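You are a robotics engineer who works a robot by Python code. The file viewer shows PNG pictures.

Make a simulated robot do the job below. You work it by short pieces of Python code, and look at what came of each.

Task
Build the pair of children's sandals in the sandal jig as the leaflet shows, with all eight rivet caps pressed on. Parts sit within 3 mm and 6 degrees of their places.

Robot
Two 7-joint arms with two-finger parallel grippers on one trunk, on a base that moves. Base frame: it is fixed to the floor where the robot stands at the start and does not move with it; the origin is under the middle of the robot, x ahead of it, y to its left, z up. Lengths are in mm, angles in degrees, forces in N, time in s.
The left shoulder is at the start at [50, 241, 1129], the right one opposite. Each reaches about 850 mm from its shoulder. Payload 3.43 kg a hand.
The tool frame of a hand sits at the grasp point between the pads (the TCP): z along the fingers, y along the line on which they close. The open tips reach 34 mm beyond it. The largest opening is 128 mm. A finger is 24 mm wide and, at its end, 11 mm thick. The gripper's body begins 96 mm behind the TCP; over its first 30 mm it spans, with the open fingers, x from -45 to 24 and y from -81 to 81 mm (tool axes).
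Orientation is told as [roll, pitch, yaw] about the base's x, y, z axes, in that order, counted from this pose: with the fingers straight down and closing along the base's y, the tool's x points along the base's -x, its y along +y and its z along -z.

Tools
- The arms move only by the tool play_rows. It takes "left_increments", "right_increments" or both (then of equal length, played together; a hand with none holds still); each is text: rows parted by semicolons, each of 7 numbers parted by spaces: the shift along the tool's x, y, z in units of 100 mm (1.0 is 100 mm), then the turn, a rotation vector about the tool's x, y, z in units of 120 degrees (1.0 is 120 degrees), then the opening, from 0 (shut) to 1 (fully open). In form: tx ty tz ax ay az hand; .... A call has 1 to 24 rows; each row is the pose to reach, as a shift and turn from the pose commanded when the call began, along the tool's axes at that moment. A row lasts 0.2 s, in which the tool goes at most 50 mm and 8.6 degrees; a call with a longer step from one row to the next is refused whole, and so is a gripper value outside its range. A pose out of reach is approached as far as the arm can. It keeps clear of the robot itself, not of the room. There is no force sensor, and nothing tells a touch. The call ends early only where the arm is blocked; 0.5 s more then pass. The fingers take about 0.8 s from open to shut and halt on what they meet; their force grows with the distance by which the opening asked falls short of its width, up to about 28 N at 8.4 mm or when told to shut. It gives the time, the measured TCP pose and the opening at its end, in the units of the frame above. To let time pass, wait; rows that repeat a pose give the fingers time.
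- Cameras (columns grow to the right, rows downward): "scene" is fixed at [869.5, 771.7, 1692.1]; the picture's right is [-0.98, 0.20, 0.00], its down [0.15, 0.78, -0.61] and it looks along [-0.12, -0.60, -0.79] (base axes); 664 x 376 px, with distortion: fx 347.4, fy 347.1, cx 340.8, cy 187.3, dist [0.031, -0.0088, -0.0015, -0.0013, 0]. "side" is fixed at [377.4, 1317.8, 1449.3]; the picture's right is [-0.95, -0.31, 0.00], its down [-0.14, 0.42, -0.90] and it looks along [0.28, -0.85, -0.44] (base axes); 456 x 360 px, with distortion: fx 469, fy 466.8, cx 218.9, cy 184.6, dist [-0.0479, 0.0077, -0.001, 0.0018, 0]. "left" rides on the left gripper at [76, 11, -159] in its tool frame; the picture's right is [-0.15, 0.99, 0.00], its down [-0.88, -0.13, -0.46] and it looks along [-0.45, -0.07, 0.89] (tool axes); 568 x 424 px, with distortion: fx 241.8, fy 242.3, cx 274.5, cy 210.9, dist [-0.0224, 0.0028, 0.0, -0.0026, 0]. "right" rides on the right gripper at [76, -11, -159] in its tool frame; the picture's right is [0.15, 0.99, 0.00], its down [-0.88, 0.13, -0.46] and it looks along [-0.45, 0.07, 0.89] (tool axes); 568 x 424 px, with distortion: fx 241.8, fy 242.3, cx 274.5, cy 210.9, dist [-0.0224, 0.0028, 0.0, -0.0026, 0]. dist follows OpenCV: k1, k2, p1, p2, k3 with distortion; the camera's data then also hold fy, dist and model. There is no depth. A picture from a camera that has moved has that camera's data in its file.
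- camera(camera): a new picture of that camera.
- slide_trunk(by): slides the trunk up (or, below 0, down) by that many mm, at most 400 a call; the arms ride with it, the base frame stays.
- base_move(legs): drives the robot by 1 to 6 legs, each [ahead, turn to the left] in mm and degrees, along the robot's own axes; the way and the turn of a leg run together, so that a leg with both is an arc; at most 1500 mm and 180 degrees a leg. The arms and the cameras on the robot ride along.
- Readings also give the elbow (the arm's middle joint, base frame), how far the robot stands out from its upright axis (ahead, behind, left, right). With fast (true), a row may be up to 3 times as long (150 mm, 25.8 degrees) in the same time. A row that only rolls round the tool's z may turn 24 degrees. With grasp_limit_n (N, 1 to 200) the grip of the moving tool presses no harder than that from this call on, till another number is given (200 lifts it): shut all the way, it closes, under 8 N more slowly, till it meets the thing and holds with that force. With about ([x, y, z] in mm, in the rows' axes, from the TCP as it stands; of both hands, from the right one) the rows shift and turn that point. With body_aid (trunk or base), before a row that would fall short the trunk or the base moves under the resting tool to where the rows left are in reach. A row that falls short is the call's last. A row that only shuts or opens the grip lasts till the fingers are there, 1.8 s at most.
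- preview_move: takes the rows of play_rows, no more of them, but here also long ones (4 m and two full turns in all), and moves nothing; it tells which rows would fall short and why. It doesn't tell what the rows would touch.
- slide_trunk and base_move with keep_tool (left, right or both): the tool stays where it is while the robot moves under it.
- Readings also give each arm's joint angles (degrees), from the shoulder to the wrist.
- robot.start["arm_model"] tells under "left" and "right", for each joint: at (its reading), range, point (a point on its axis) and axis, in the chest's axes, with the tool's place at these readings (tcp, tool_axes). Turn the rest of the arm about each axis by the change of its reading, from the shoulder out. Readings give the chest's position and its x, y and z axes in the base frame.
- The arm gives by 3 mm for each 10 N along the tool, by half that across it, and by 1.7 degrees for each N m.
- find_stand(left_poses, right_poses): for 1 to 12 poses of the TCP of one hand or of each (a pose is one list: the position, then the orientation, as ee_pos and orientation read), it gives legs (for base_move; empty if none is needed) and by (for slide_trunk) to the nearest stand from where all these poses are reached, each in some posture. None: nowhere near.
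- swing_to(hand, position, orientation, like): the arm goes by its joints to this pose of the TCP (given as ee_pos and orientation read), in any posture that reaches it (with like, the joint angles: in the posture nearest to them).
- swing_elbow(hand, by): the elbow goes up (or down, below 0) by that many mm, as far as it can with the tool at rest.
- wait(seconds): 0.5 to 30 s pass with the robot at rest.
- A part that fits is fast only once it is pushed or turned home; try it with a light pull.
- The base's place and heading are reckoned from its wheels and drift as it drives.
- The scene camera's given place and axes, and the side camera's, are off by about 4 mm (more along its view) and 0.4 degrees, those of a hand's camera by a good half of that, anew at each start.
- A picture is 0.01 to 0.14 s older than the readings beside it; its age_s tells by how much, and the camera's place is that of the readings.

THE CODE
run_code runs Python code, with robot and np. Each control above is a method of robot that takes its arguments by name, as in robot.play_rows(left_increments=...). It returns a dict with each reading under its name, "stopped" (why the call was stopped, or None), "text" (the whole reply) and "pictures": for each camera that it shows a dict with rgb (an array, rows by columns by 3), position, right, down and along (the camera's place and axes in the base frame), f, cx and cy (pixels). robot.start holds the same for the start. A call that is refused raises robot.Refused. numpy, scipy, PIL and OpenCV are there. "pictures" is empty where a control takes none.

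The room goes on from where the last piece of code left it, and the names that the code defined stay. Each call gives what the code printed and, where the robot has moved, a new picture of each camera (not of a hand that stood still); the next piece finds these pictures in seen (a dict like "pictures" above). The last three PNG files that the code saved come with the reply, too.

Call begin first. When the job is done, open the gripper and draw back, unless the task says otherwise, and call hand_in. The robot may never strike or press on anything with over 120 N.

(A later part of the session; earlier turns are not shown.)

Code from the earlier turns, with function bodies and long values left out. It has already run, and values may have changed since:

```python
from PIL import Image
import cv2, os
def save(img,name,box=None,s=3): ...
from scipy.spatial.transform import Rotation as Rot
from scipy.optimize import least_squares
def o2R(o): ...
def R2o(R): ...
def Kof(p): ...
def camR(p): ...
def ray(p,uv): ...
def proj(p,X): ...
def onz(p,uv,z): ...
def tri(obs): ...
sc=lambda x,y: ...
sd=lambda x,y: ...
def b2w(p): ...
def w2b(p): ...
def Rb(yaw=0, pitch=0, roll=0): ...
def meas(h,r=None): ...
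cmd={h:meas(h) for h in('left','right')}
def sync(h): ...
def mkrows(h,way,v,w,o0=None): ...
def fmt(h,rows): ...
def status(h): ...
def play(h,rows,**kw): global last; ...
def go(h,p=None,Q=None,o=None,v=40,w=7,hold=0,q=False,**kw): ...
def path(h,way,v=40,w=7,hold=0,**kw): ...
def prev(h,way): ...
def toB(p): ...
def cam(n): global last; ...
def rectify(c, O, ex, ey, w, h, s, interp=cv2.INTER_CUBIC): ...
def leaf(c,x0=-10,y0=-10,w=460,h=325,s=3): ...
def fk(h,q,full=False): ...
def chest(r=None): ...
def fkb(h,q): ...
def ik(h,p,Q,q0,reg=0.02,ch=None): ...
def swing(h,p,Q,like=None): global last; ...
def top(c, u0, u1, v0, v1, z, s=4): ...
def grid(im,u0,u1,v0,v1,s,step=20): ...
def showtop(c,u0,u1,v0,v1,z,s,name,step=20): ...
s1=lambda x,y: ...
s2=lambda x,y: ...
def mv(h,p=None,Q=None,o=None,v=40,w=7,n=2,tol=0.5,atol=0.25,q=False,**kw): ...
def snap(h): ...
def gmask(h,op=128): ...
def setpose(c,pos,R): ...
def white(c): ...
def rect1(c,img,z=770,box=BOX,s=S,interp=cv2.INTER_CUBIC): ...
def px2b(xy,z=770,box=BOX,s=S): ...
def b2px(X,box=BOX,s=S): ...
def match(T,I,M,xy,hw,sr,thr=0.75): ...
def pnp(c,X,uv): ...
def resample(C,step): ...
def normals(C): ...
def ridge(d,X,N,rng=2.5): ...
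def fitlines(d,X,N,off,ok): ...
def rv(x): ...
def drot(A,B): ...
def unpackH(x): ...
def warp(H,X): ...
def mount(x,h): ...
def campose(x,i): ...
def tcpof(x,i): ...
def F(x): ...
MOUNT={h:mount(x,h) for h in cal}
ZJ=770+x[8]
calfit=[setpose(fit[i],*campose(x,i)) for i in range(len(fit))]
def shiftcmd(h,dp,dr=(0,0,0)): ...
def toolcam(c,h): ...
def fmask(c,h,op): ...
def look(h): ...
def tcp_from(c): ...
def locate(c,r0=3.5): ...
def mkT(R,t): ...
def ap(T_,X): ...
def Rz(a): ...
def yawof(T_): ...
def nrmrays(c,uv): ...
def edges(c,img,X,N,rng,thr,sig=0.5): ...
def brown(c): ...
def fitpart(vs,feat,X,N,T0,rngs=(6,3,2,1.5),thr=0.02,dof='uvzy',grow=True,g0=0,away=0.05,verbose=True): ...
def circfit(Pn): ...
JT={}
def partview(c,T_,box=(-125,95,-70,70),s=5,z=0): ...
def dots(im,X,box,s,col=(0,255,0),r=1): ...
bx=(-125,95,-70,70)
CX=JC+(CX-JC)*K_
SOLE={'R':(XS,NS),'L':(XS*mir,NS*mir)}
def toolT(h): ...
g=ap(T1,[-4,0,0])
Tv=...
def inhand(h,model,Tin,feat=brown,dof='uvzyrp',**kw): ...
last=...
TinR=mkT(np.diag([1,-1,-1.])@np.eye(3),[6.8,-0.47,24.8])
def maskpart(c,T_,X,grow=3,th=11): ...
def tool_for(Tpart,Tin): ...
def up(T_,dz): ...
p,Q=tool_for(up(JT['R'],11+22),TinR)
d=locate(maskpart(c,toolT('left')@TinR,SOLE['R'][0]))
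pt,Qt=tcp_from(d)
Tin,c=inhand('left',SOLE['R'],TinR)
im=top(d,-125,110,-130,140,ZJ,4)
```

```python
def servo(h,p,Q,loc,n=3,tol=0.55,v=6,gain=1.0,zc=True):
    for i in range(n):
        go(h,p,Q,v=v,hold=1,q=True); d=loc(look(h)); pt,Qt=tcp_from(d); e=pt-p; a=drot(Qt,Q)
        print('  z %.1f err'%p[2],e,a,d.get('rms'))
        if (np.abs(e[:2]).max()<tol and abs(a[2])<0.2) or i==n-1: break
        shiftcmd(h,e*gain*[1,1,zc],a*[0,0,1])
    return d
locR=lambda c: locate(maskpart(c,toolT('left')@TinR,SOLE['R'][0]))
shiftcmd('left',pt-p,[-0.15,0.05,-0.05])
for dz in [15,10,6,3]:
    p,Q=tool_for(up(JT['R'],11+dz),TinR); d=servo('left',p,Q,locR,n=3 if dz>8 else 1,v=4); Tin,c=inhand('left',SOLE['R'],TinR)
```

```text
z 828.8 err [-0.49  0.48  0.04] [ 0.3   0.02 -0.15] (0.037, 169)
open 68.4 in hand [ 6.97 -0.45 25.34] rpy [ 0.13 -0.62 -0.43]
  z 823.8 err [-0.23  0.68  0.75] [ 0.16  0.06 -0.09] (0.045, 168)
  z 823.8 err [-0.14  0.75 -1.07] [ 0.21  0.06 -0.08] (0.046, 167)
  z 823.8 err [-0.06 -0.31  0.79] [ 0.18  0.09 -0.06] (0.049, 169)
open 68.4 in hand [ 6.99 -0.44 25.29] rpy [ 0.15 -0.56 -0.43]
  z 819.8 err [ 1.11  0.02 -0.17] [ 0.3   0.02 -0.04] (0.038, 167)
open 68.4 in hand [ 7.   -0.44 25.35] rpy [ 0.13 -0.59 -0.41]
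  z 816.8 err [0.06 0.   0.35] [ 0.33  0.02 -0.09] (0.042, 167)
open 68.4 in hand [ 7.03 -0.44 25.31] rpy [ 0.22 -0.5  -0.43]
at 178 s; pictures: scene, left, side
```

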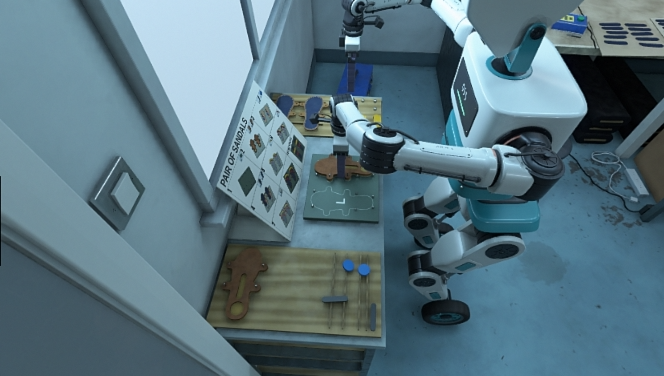

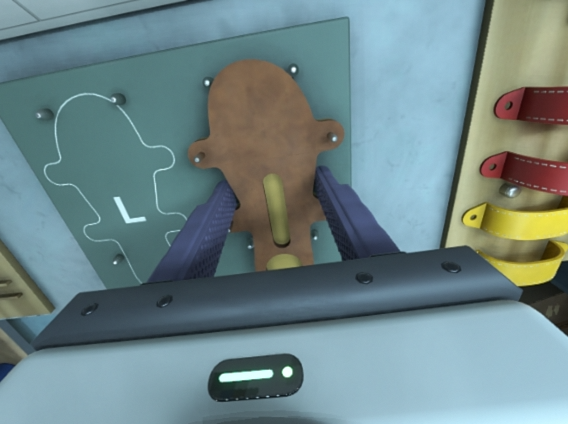

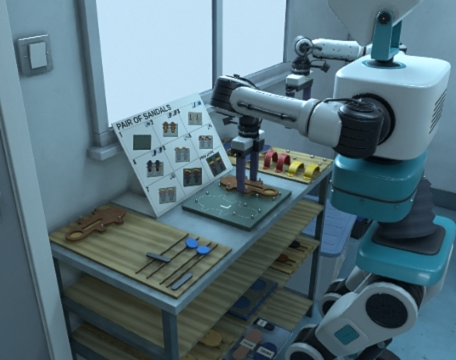

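```python
for dz in [1,-0.5,-1.5]:
    p,Q=tool_for(up(JT['R'],11+dz),TinR); d=servo('left',p,Q,locR,n=1,v=2); Tin,c=inhand('left',SOLE['R'],TinR)
go('left',p+[0,0,1.5],o=86/128,hold=3)
go('left',p+[0,0,35],v=10,q=True)
go('left',[-10,10,860],o=1,hold=2)
c=look('left'); d=locate(maskpart(c,up(JT['R'],11),SOLE['R'][0])); print(d['rms'],tcp_from(d)[0]-cmd['left'][0])
TR,_=fitpart([d],brown,*SOLE['R'],up(JT['R'],11),grow=True,dof='uvy'); print(JT['R'][:3,3],yawof(JT['R']))
fitpart([d],brown,*SOLE['R'],up(JT['R'],11),grow=True,dof='uvzyrp')
im=top(d,-125,110,-130,140,ZJ+11,4); Image.fromarray(dots(im,ap(JT['R'],SOLE['R'][0]),(-125,110,-130,140),4,(255,255,0),0.6)).save('a.png')
```

```text
z 814.8 err [0.25 0.11 0.12] [ 0.22  0.07 -0.08] (0.043, 167)
open 68.4 in hand [ 7.03 -0.43 25.34] rpy [ 0.33 -0.57 -0.44]
  z 813.3 err [0.24 0.11 1.13] [ 0.05  0.08 -0.14] (0.042, 167)
open 68.4 in hand [ 7.03 -0.44 25.3 ] rpy [ 0.35 -0.54 -0.46]
  z 812.3 err [0.28 0.13 2.13] [-0.08  0.14 -0.13] (0.039, 166)
open 68.4 in hand [ 7.04 -0.45 25.36] rpy [ 0.38 -0.56 -0.46]
left pos [ -0.12 -59.06 813.4 ] err [ 1.47  0.17 -0.38] rpy [ -0.2   0.3 179.6] angerr [ 0.2  -0.3  -0.09] open 86.3 t 180.0
left pos [-10.16  10.36 861.  ] err [-0.16  0.36  1.  ] rpy [ -0.4   0.2 179.9] angerr [ 0.4  -0.2   0.21] open 128.0 t 182.2
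(0.055, 205) [0.75 0.   1.39]
fit t [  5.22 -58.8  788.98] rpy [ 0.    0.   -0.58] grow 0.00 med 0.00 p90 0.00 n [0]
[  5.22 -58.8  777.98] -0.5849912728273546
fit t [  5.22 -58.8  788.98] rpy [ 0.    0.   -0.58] grow 0.00 med 0.00 p90 0.00 n [0]
at 182 s; pictures: scene, left, side, a.png
```

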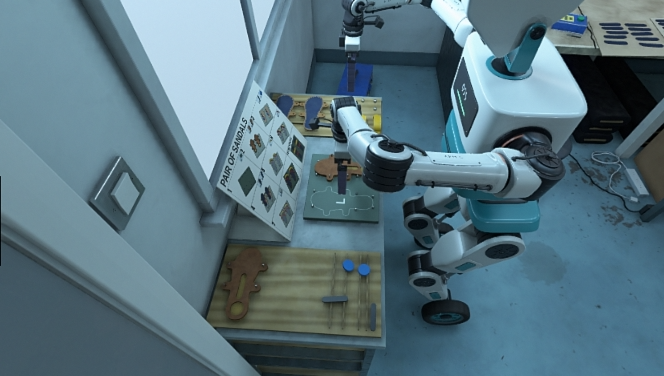

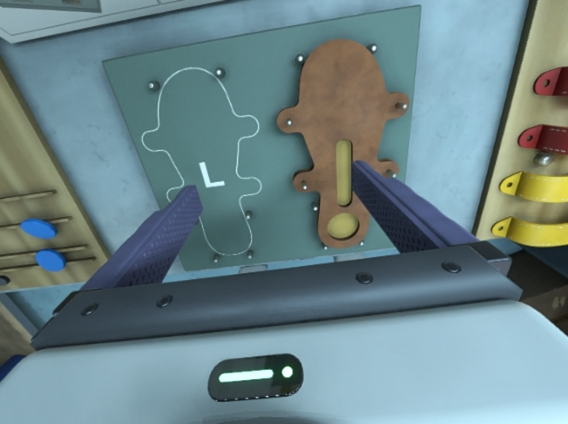

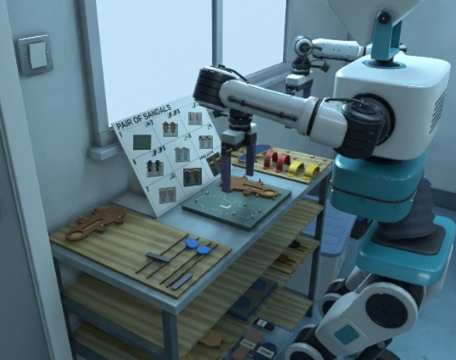

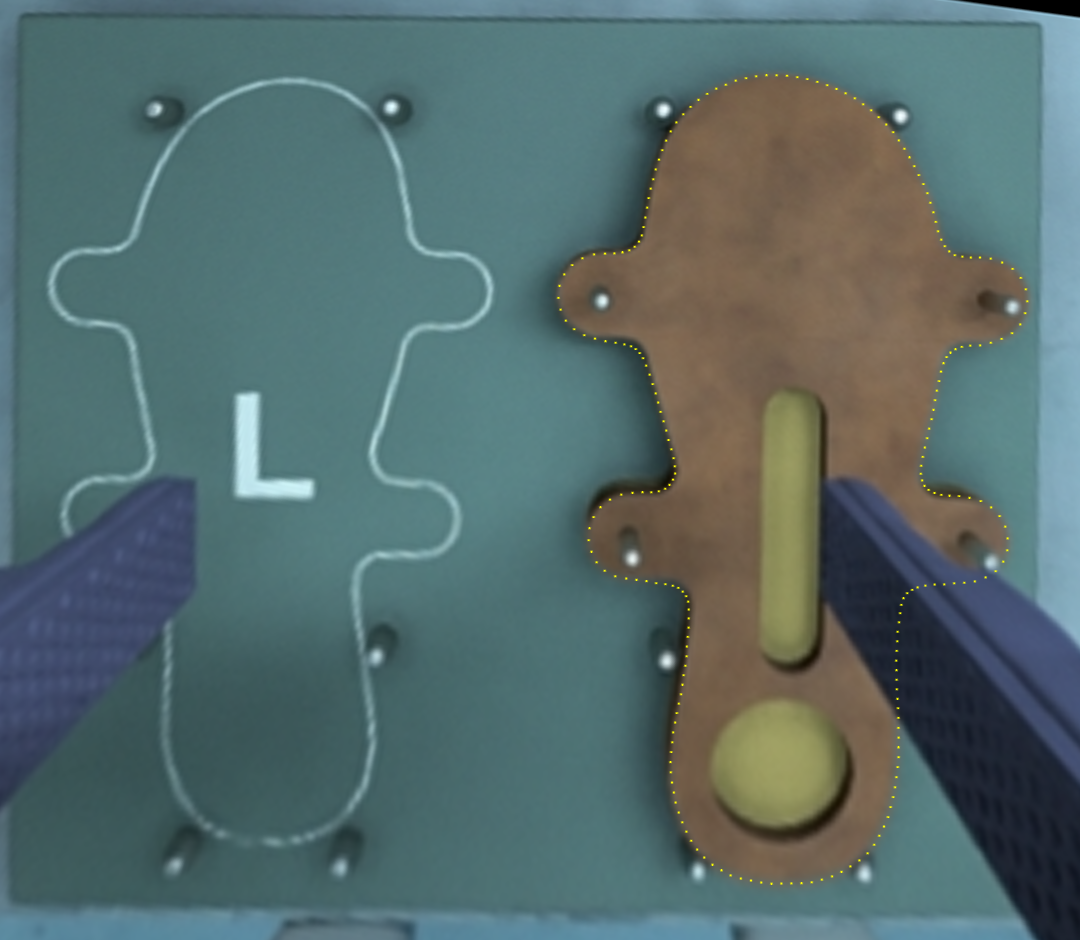

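```python
d['M']=c['M']
TR,_=fitpart([d],brown,*SOLE['R'],up(JT['R'],11),grow=True,dof='uvy')
go('left',[0,200,880],Rb(135),q=True)
go('left',[120,370,870],Rb(0,-10),o=40/128,q=True)
go('left',[195,372,845],Rb(0,-10),hold=2)
c=look('left')
for nm in 'RL': T2,_=fitpart([c],brown,*SOLE[nm],mkT(Rz(-90),[245,343,779]),grow=False,dof='uvy',rngs=(8,5,3,2))
T2,_=fitpart([c],brown,*SOLE['L'],T2,grow=False,dof='uvzy')
im=np.clip(partview(c,T2)*1.7,0,255).astype(np.uint8); Image.fromarray(dots(im,SOLE['L'][0],bx,5)).save('a.png')
```

```text
fit t [  5.5  -58.57 788.98] rpy [ 0.    0.   -0.85] grow 0.16 med 0.16 p90 0.59 n [148]
left pos [194.14 372.46 846.7 ] err [-0.86  0.46  1.7 ] rpy [-0.  -9.9 -0.2] angerr [ 0.   0.1 -0.2] open 40.4 t 189.5
fit t [247.92 341.3  779.  ] rpy [  0.     0.   -90.55] grow 0.00 med 0.47 p90 1.25 n [68]
fit t [246.94 341.35 779.  ] rpy [  0.     0.   -90.45] grow 0.00 med 0.30 p90 0.69 n [80]
fit t [247.52 341.24 778.33] rpy [  0.     0.   -90.32] grow 0.00 med 0.22 p90 0.53 n [79]
at 190 s; pictures: scene, left, side, a.png
```

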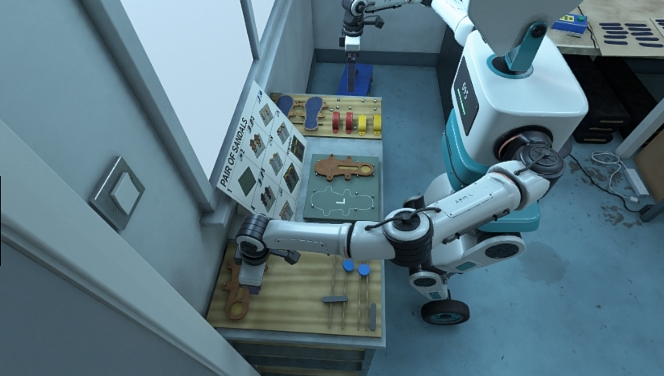

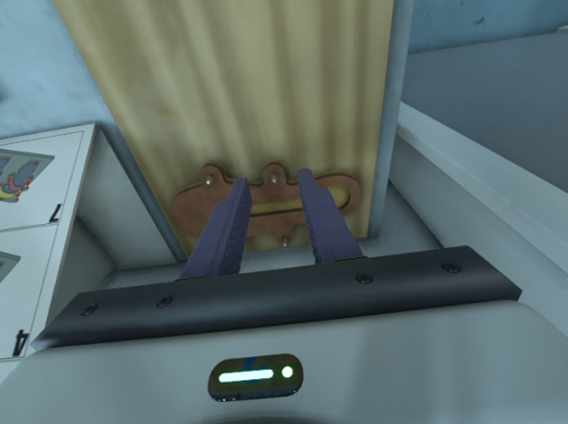

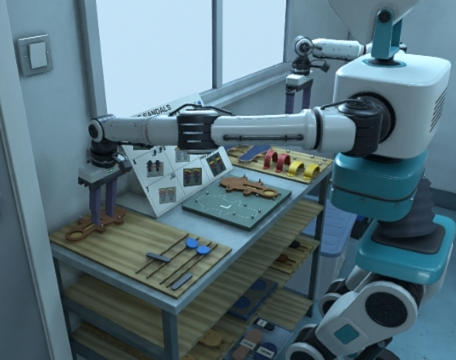

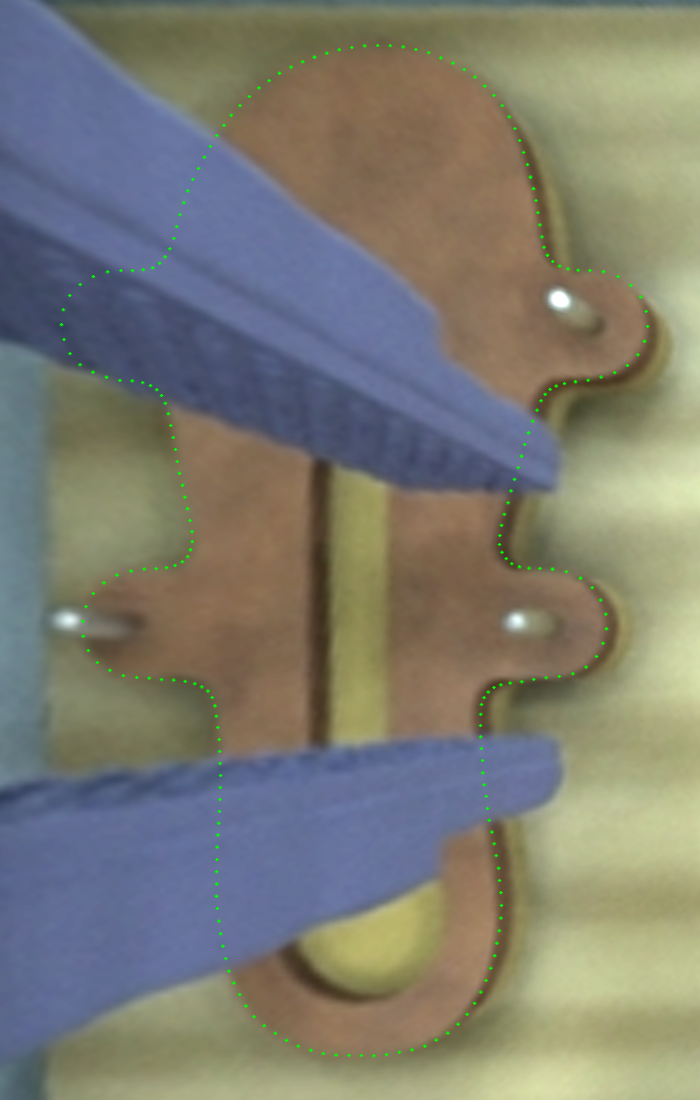

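```python
def tcp_tip(tip,Q): return np.array(tip,float)-34*Q[:,2]
t=ap(T2,[-30,-46.5,0]); Q=Rb(0,-10)
go('left',tcp_tip([t[0],t[1],790],Q),Q,o=36/128,hold=1,q=True)
go('left',tcp_tip([t[0],t[1],771.6],Q),v=5,hold=1)
go('left',o=0,hold=3)
a=look('left')['rgb']
go('left',tcp_tip([t[0]-30,t[1],771.6],Q),v=6,hold=1)
b=look('left')['rgb']
if last['left_opening']>15:
    go('left',tcp_tip([t[0]-135,t[1],771.6],Q),v=10,hold=1)
c=look('left'); save(np.hstack([a[60:290,130:420],c['rgb'][60:290,130:420]]),'a.png',None,2.4)
```

```text
left pos [196.83 372.85 807.  ] err [1.54 1.35 1.92] rpy [-0.  -9.8 -0.3] angerr [ 0.   0.2 -0.3] open 36.4 t 191.6
left pos [196.73 372.83 807.1 ] err [1.44 1.32 2.02] rpy [ 0.1 -9.9 -0.3] angerr [ 0.1   0.1  -0.28] open 20.7 t 193.0
left pos [164.58 372.04 807.2 ] err [-0.71  0.54  2.12] rpy [ 0.1 -9.9 -0.2] angerr [ 0.1   0.1  -0.18] open 20.7 t 194.5
left pos [ 60.89 372.03 808.6 ] err [0.6  0.53 3.52] rpy [  0.2 -10.2  -0.2] angerr [ 0.2  -0.2  -0.16] open 20.7 t 197.0
at 197 s; pictures: scene, left, side, a.png
```

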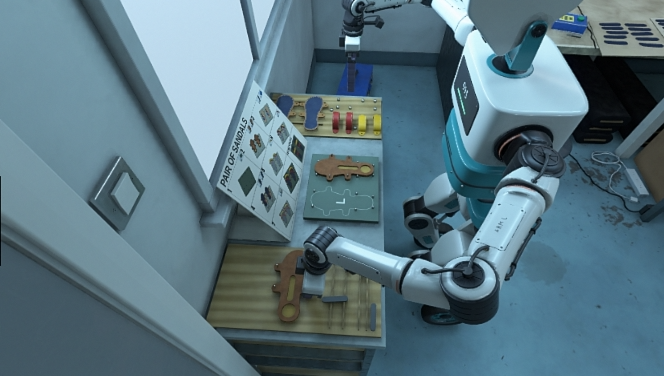

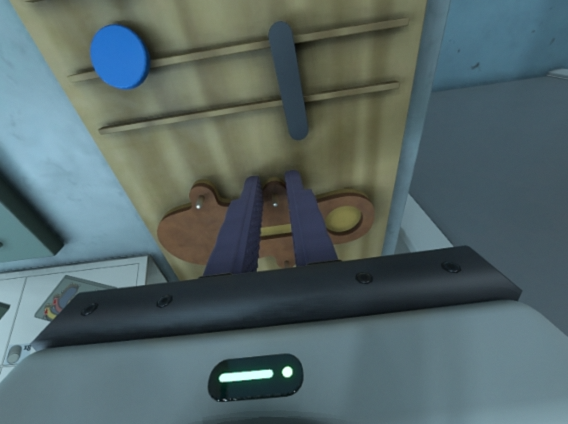

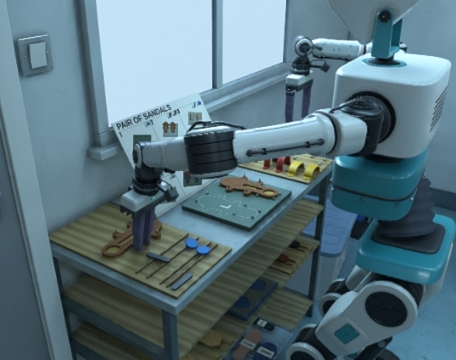

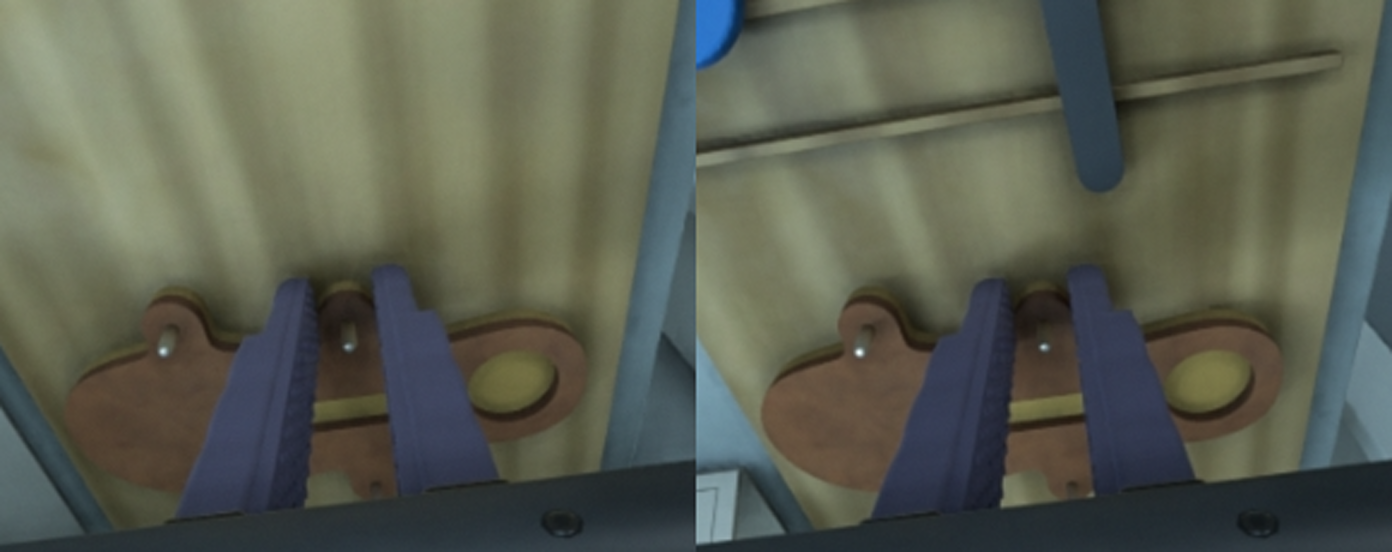

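```python
go('left',o=36/128,hold=2,q=True)
go('left',cmd['left'][0]+[0,0,50],v=10,q=True)
shiftcmd('left',[0.5,0.3,1.4])
go('left',[112,347,850],Rb(90),o=92/128,hold=1)
c=look('left'); T2,_=fitpart([c],brown,*SOLE['L'],mkT(Rz(-90.3),[112.5,341.2,779]),grow=False,dof='uvzy')
g=ap(T2,[-4,0,0]); Qg=Rb(yawof(T2)+180)
go('left',[g[0],g[1],822],Qg,hold=1,q=True)
c=look('left'); T2,_=fitpart([c],brown,*SOLE['L'],T2,grow=False,dof='uvzy')
g=ap(T2,[-4,0,0]); Qg=Rb(yawof(T2)+180)
go('left',[g[0],g[1],g[2]+24.6],Qg,v=5,hold=1)
c=look('left'); T2,_=fitpart([c],brown,*SOLE['L'],T2,grow=False,dof='uvzy'); print(cmd['left'][0]-T2[:3,3])
# ease the fingers up to the rear tabs before closing
go('left',o=76/128,hold=1,q=True)
g2=ap(T2,[-6,0,0]); go('left',[g2[0],g2[1],cmd['left'][0][2]],v=2,hold=1,q=True)
go('left',o=0,hold=3)
Tin=np.linalg.inv(toolT('left'))@T2; p0=cmd['left'][0].copy()
for dz in [0,2,4,7,10]:
    go('left',p0+[0,0,dz],v=3,hold=2,q=True); Tin,c=inhand('left',SOLE['L'],Tin)
```

```text
left pos [112.34 346.55 850.7 ] err [ 0.34 -0.45  0.7 ] rpy [-0.1 -0.4 90. ] angerr [ 0.4 -0.1 -0. ] open 92.2 t 202.7
fit t [112.83 341.68 778.4 ] rpy [  0.    0.  -90.4] grow 0.00 med 0.21 p90 0.54 n [199]
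fit t [113.61 342.29 779.04] rpy [  0.     0.   -90.26] grow 0.00 med 0.13 p90 0.44 n [172]
left pos [113.76 345.47 803.7 ] err [ 0.13 -0.82  0.06] rpy [-0.1 -0.3 89.5] angerr [ 0.3  -0.1  -0.24] open 92.2 t 204.6
fit t [112.6  342.13 779.9 ] rpy [  0.     0.   -90.12] grow 0.00 med 0.12 p90 0.53 n [159]
[ 1.03  4.16 23.74]
left pos [112.21 347.03 803.4 ] err [-0.4  -1.1  -0.24] rpy [-0.1 -0.3 90. ] angerr [ 0.3  -0.1   0.26] open 68.5 t 207.7
open 68.5 in hand [ 5.46 -0.57 24.06] rpy [  1.33   0.21 -90.89]
open 68.5 in hand [ 5.43 -0.56 23.81] rpy [  1.4    0.26 -90.92]
open 68.5 in hand [ 5.49 -0.55 23.72] rpy [  1.51   0.5  -90.92]
open 68.5 in hand [ 5.44 -0.55 23.8 ] rpy [  1.37   0.21 -90.88]
open 68.5 in hand [ 5.44 -0.53 23.87] rpy [  1.32   0.18 -90.83]
at 211 s; pictures: scene, left, side
```

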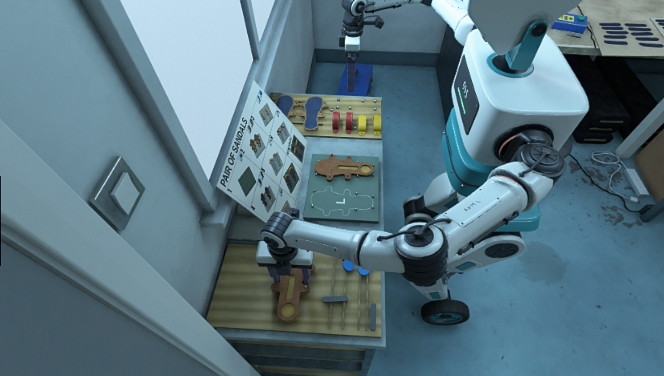

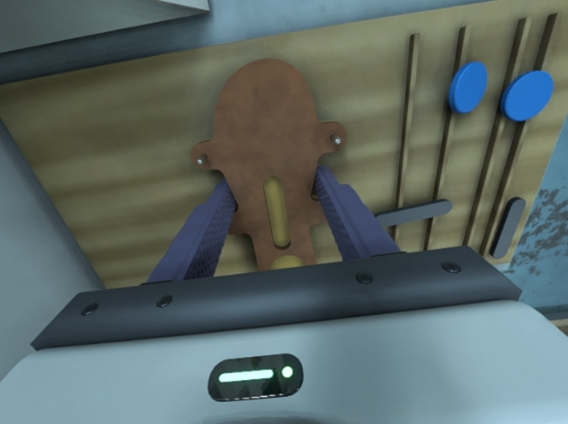

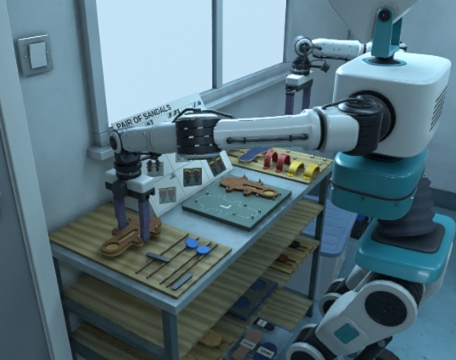

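```python
def lum(c): return np.log(cv2.GaussianBlur(c['rgb'].astype(np.float32),(0,0),0.4)[...,2]+15)
def nlum(c): return -lum(c)
calfit=[locate(d_) for d_ in calfit]
JE={}
for nm,(a,b,n) in {'far':((106.5,130,0),(104,-120,0),(1,0,0)),'near':((-116,130,0),(-119,-120,0),(-1,0,0)),'left':((100,141,0),(-110,139,0),(0,1,0)),'right':((100,-123,0),(-110,-125,0),(0,-1,0))}.items():
    X=np.linspace(a,b,60)+[0,0,ZJ]; N=np.tile(np.array(n,float),(60,1)); pts=[]
    for d_ in calfit:
        off,ok=edges(d_,nlum(d_),X,N,3,0.08); vd=d_['position']-X; vd/=np.linalg.norm(vd,axis=1,keepdims=True); ok&=(vd*N).sum(1)<0.0
        pts.append(np.where(ok,off,np.nan))
    m=np.nanmedian(pts,0); okk=np.isfinite(m); k=np.polyfit(np.arange(60)[okk],m[okk],1); X=X+N*np.polyval(k,np.arange(60))[:,None]
    print(nm,X[0],X[-1],'per-view bias',np.nanmedian(np.array(pts)-np.polyval(k,np.arange(60)),1))
    JE[nm]=(X,N)
JEX=np.vstack([v[0] for v in JE.values()]); JEN=np.vstack([v[1] for v in JE.values()])
MODELS={'jig':(JEX,JEN,nlum,0.08,0.0,1.0),'soleR':(ap(TR,SOLE['R'][0]),SOLE['R'][1]@TR[:3,:3].T,brown,0.02,0.05,1.0)}
def locate2(c,names=None,rngs=(3.5,2,1.3),prior=(0.25,1.0)):
    d=dict(c); p0=c['position'].copy(); R0_=camR(c); ms=[MODELS[k] for k in (names or MODELS)]; Fs=[m[2](c) for m in ms]; x=np.zeros(6)
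    mp,mR=MOUNT[c['hand']]; Q0=R0_@mR.T; t0=p0-Q0@mp
    def pose(x): Q=Rot.from_rotvec(np.radians(x[3:])).as_matrix()@Q0; return t0+x[:3]+Q@mp,Q@mR
    for rr in rngs:
        ob=[]
        for (X,N,ft,thr,away,wt),f_ in zip(ms,Fs):
            off,ok=edges(d,f_,X,N,rr,thr); vd=d['position']-X; vd/=np.linalg.norm(vd,axis=1,keepdims=True); ok&=(vd*N).sum(1)<away
            if ok.sum(): ob.append((nrmrays(d,proj(d,X[ok]+N[ok]*off[ok,None])),X[ok],N[ok],wt))
        def f(x):
            p,R=pose(x); out=[]
            for nr,X,N,wt in ob:
                dd=nr@R.T; Y=p+dd*((X[:,2]-p[2])/dd[:,2])[:,None]; e=((Y-X)*N).sum(1)/0.25; out.append(wt*0.35*e/(1+e*e)**0.3)
            return np.r_[np.concatenate(out),x[3:5]/prior[0],x[2]/prior[1],x[:2]/5]
        s=least_squares(f,x); x=s.x; d=setpose(d,*pose(x))
    d['rms']=(round(float(np.median(np.abs(s.fun[:-5])))*0.25/0.35,3),[len(o[1]) for o in ob]); return d
for d_ in calfit[::3]+[d]:
    e=locate2(d_,['jig'] if d_ is not d else None); print(tcp_from(e)[0]-tcp_from(d_)[0],drot(camR(e),camR(d_)),e['rms'])
```

```text
far [109.04 130.   777.98] [ 106.17 -120.    777.98] per-view bias [-0.58 -0.72   nan -0.56 -0.26 -0.09 -0.08  0.14  0.15 -0.4  -0.53 -0.65 -0.82 -0.65 -0.96 -0.5  -0.31 -0.18  0.07  0.23  0.14]
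near [-113.9   130.    777.98] [-116.19 -120.    777.98] per-view bias [-0.17 -0.14   nan   nan  0.07   nan   nan   nan   nan  0.05 -0.08 -0.38 -0.27 -0.29   nan   nan  0.37   nan  0.5  -0.06   nan]
left [100.   142.63 777.98] [-110.    143.41  777.98] per-view bias [ 0.09  0.18  0.46 -0.01 -0.12   nan  0.09  0.41  0.12 -0.06 -0.25 -0.08 -0.04 -0.   -0.36  0.38   nan  0.22   nan -0.09  0.5 ]
right [ 100.   -126.03  777.98] [-110.   -123.8   777.98] per-view bias [-0.38  0.14 -0.57  0.13   nan  0.06  0.12 -0.19  0.37  0.57  0.52 -0.13 -0.14 -0.15  0.15 -0.19 -0.3   0.21 -0.17  0.24 -0.01]
[-0.09  0.03  0.49] [-0.01  0.   -0.  ] (0.06, [55])
[ 0.32 -0.01 -0.39] [-0.02 -0.1   0.09] (0.048, [65])
[-0.03 -0.12 -0.62] [-0.   -0.13  0.08] (0.058, [81])
[ 0.04  0.57 -0.59] [-0.06 -0.25  0.1 ] (0.088, [126])
[ 0.41 -0.53 -0.38] [ 0.06 -0.2   0.2 ] (0.093, [88])
[ 0.32 -0.47 -0.44] [-0.   -0.15  0.16] (0.089, [88])
[ 0.15 -0.72 -0.74] [0.04 0.02 0.03] (0.082, [105])
[-0.03 -0.35 -0.59] [ 0.16  0.06 -0.03] (0.131, [127, 149])
at 211 s; pictures: none, as the robot has not moved
```

```python
for nm,(a,b,n) in {'far':((109,135,0),(106.2,-120,0),(1,0,0)),'near':((-114,135,0),(-116.5,-120,0),(-1,0,0)),'left':((100,142.3,0),(-110,144.5,0),(0,1,0)),'right':((100,-126,0),(-110,-123.8,0),(0,-1,0))}.items():
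    X=np.linspace(a,b,60)+[0,0,ZJ]; N=np.tile(np.array(n,float),(60,1)); pts=[]
    for d_ in calfit:
        off,ok=edges(d_,nlum(d_),X,N,3,0.06); vd=d_['position']-X; vd/=np.linalg.norm(vd,axis=1,keepdims=True); ok&=(vd*N).sum(1)<-0.1
        pts.append(np.where(ok,off,np.nan))
    m=np.nanmedian(pts,0); X=X+N*np.nanmedian(m); print(nm,X[0],X[-1],m[::6])
    JE[nm]=(X,N)
JEX=np.vstack([v[0] for v in JE.values()]); JEN=np.vstack([v[1] for v in JE.values()]); MODELS['jig']=(JEX,JEN,nlum,0.06,-0.1,0.5)
TinL=mkT(cmd['left'][1].T@Rz(-90.87),[5.45,-0.55,23.9])
go('left',p0+[-15,0,32],v=6,q=True); Tin,c=inhand('left',SOLE['L'],TinL)
go('left',[50,320,835],Rb(135),v=12,w=4,q=True); Tin,c=inhand('left',SOLE['L'],TinL)
assert c['open']>60
go('left',[0,200,835],Rb(180),v=12,w=4,q=True); Tin,c=inhand('left',SOLE['L'],TinL)
assert c['open']>60
p,Q=tool_for(up(JT['L'],11+22),TinL); print(p,R2o(Q))
go('left',p,Q,v=12,w=4,hold=2); Tin,c=inhand('left',SOLE['L'],TinL)
locL=lambda c: locate2(maskpart(c,toolT('left')@TinL,SOLE['L'][0]))
d=locL(c); pt,Qt=tcp_from(d); print(pt-p,drot(Qt,Q),d['rms'])
im=top(d,-125,110,-130,150,ZJ,4); dots(im,JEX,(-125,110,-130,150),4,(255,255,0),0.6); Image.fromarray(dots(im,CX,(-125,110,-130,150),4,(255,0,0),0.6)).save('a.png')
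```

```text
far [108.85 135.   777.98] [ 106.05 -120.    777.98] [-0.37  0.17  0.19 -0.16 -0.15 -0.34 -0.21 -0.31 -0.22 -0.02]
near [-112.75  135.    777.98] [-115.25 -120.    777.98] [  nan   nan   nan -1.6    nan   nan   nan   nan -0.56   nan]
left [100.   142.49 777.98] [-110.    144.69  777.98] [ 0.24  0.36  0.17  0.13  0.18  0.19  0.21  0.2   0.05 -0.03]
right [ 100.   -126.03  777.98] [-110.   -123.83  777.98] [ 0.13  0.16  0.16 -0.   -0.06  0.01 -0.1   0.11  0.06 -0.02]
open 68.5 in hand [ 5.39 -0.5  25.07] rpy [  0.48  -0.59 -90.64]
open 68.5 in hand [ 5.51 -0.63 24.72] rpy [  1.52   0.39 -45.56]
open 68.5 in hand [ 5.28 -0.63 24.97] rpy [ 1.2  -0.81 -0.57]
[  1.17  76.64 834.88] [   0.    0. -180.]
left pos [  2.03  76.21 833.8 ] err [ 0.86 -0.43 -1.08] rpy [ -0.2   0.  180. ] angerr [ 0.2  0.  -0. ] open 68.5 t 221.0
open 68.5 in hand [ 5.54 -0.57 24.26] rpy [ 0.68 -0.47 -0.43]
[-0.04  0.17 -1.64] [ 0.04 -0.05 -0.07] (0.14, [119, 119])
at 221 s; pictures: scene, left, side, a.png
```

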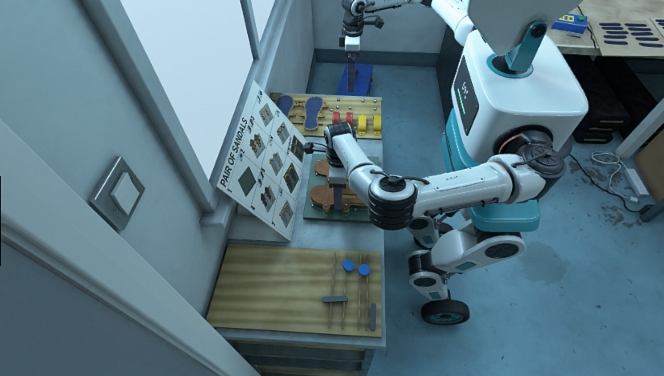

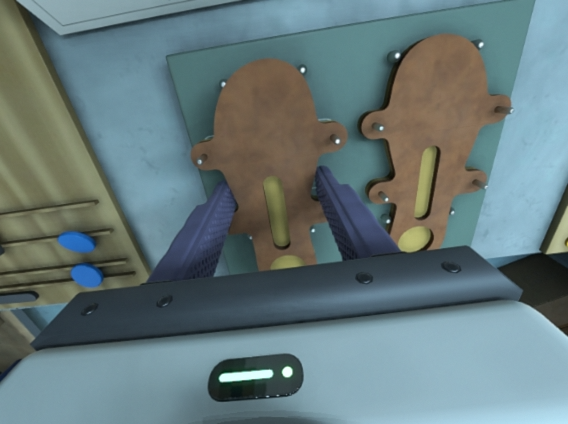

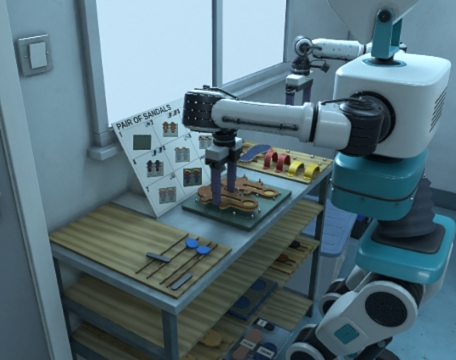

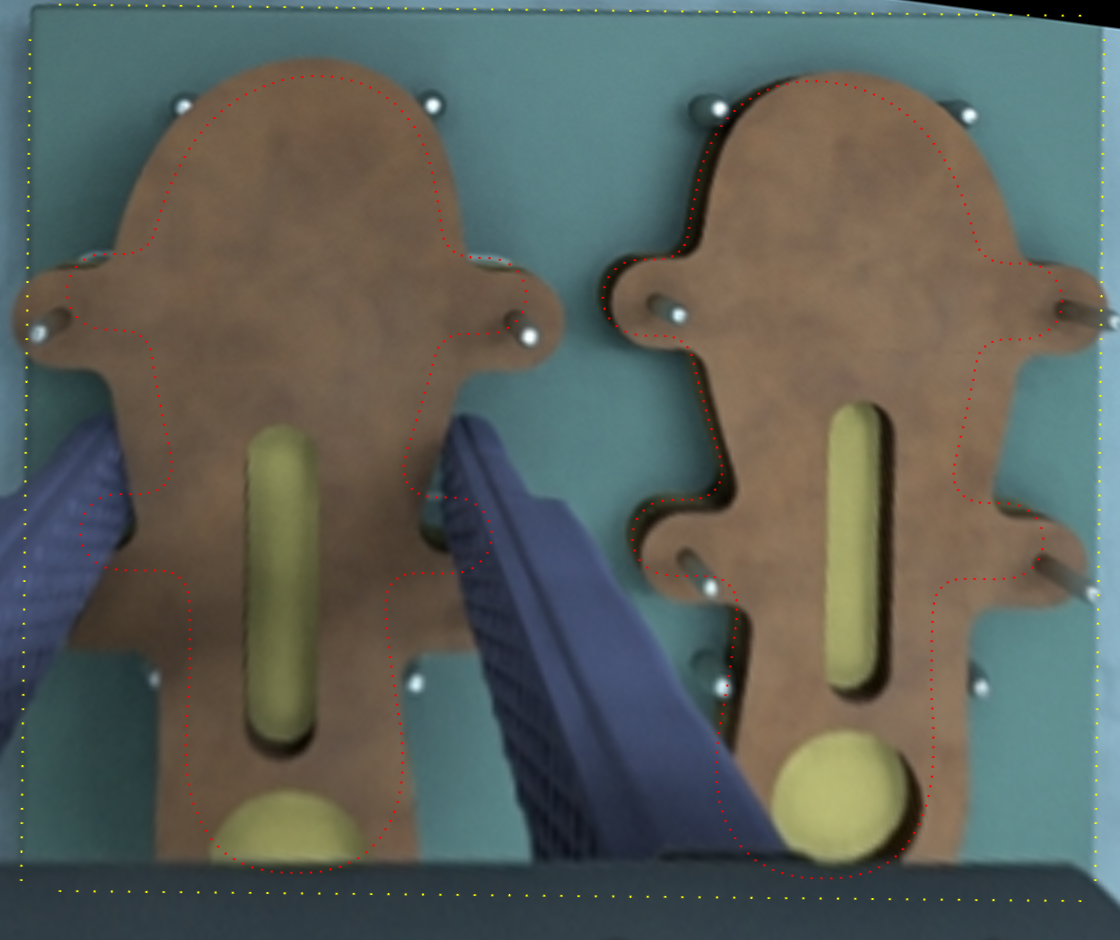

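```python
JEX=np.vstack([JE[k][0] for k in('far','left','right')]); JEN=np.vstack([JE[k][1] for k in('far','left','right')]); MODELS['jig']=(JEX,JEN,nlum,0.06,-0.1,0.5)
shiftcmd('left',[0,0,-1.0])
for dz in [15,10,6,3,1,-0.5,-1.5]:
    p,Q=tool_for(up(JT['L'],11+dz),TinL); d=servo('left',p,Q,locL,n=2 if dz>8 else 1,v=4,zc=False); Tin,c=inhand('left',SOLE['L'],TinL)
    assert abs(Tin[2,3]-24.2)<1.5
```

```text
z 827.9 err [ 0.11  0.37 -1.11] [-0.03 -0.03 -0.09] (0.129, [117, 115])
open 68.5 in hand [ 5.56 -0.55 24.1 ] rpy [ 0.61 -0.38 -0.4 ]
  z 822.9 err [ 0.21 -0.67 -0.58] [-0.08 -0.01 -0.08] (0.126, [115, 114])
  z 822.9 err [ 0.15  0.34 -0.93] [-0.04 -0.02 -0.1 ] (0.129, [115, 113])
open 68.5 in hand [ 5.59 -0.51 24.02] rpy [ 0.75 -0.39 -0.38]
  z 818.9 err [ 0.25  0.01 -0.87] [-0.04 -0.03 -0.2 ] (0.125, [114, 111])
open 68.5 in hand [ 5.6  -0.55 24.05] rpy [ 0.8  -0.46 -0.41]
  z 815.9 err [-0.53 -0.14 -0.91] [-0.04 -0.01 -0.09] (0.148, [110, 110])
open 68.5 in hand [ 5.61 -0.56 24.04] rpy [ 0.92 -0.51 -0.44]
  z 813.9 err [-0.63 -0.17 -1.13] [-0.02 -0.   -0.1 ] (0.145, [111, 109])
open 68.5 in hand [ 5.62 -0.56 24.08] rpy [ 0.83 -0.51 -0.43]
  z 812.4 err [-0.59 -0.16 -0.64] [-0.05  0.04 -0.07] (0.142, [110, 110])
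open 68.5 in hand [ 5.7  -0.54 24.06] rpy [ 1.04 -0.09 -0.43]
  z 811.4 err [-0.57 -0.01  0.14] [-0.13 -0.01 -0.05] (0.127, [110, 110])
open 68.5 in hand [ 5.69 -0.55 24.08] rpy [ 0.95 -0.06 -0.45]
at 226 s; pictures: scene, left, side
```

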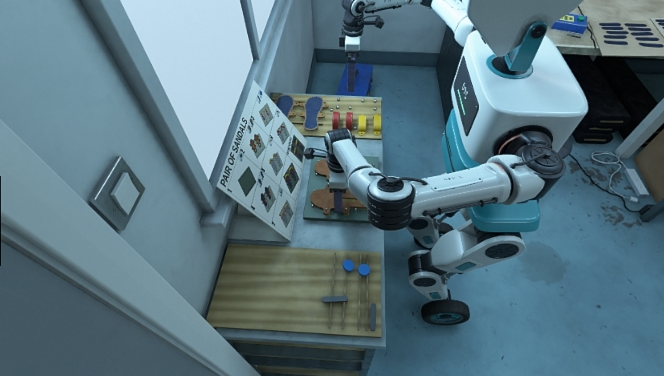

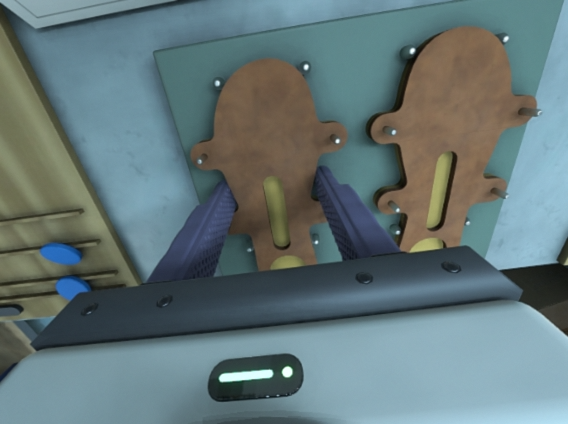

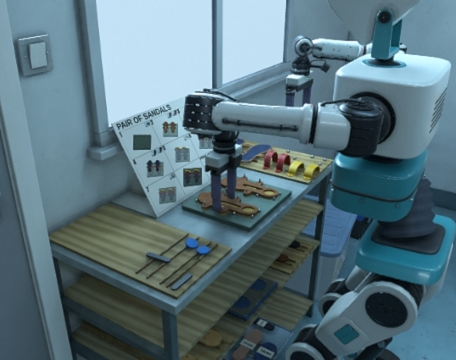

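```python
go('left',p+[0,0,2],o=86/128,hold=3,q=True)
go('left',p+[0,0,40],v=10,q=True)
JV=[]
for pp,QQ in [([-20,10,850],Rb(180)),([-60,10,850],Rb(180)),([-10,60,850],Rb(90)),([-10,-10,850],Rb(90)),([20,10,850],Rb(0)),([60,10,850],Rb(0))]:
    go('left',pp,QQ,o=1,hold=2,q=True); JV.append(look('left'))
JVf=[locate2(c) for c in JV]
TL,_=fitpart(JVf,brown,*SOLE['L'],up(JT['L'],11),dof='uvy')
MODELS['soleL']=(ap(TL,SOLE['L'][0]),SOLE['L'][1]@TL[:3,:3].T,brown,0.02,0.05,1.0)
JVf=[locate2(c) for c in JV]
for c,d in zip(JV,JVf): print(tcp_from(d)[0]-c['cmd'][0],drot(tcp_from(d)[1],c['cmd'][1]),d['rms'])
TL,_=fitpart(JVf,brown,*SOLE['L'],TL,dof='uvzy'); TR2,_=fitpart(JVf,brown,*SOLE['R'],TR,dof='uvzy')
print(JT['L'][:3,3],JT['R'][:3,3])
bxj=(-120,100,-125,145)
ims=[top(d,*bxj,ZJ+11,2.5) for d in JVf]
Image.fromarray(np.vstack([np.hstack(ims[:2]),np.hstack(ims[2:4]),np.hstack(ims[4:])])).save('a.png')
```

```text
fit t [  6.23  77.21 788.98] rpy [ 0.    0.   -0.31] grow 0.11 med 0.16 p90 0.44 n [139, 123, 121, 35, 128, 134]
[-0.01  1.7  -1.99] [0.2  0.05 0.03] (0.094, [111, 153, 139])
[ 0.3  -0.04 -1.99] [ 0.05 -0.08 -0.1 ] (0.105, [85, 125, 123])
[ 0.02  0.84 -0.77] [0.26 0.01 0.14] (0.115, [89, 92, 121])
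[ 0.54  0.41 -0.51] [ 0.17 -0.05  0.23] (0.151, [88, 232, 36])
[-0.55  1.46 -1.13] [ 0.06 -0.15  0.  ] (0.114, [114, 136, 126])
[-1.4   0.63 -1.4 ] [ 0.03 -0.12  0.06] (0.103, [122, 128, 134])
fit t [  6.23  77.18 788.98] rpy [ 0.    0.   -0.31] grow 0.05 med 0.13 p90 0.39 n [138, 123, 121, 36, 126, 134]
fit t [  5.52 -58.53 789.16] rpy [ 0.    0.   -0.84] grow -0.03 med 0.16 p90 0.47 n [153, 125, 92, 232, 135, 128]
[  6.62  77.19 777.98] [  5.22 -58.8  777.98]
at 238 s; pictures: scene, left, side, a.png
```

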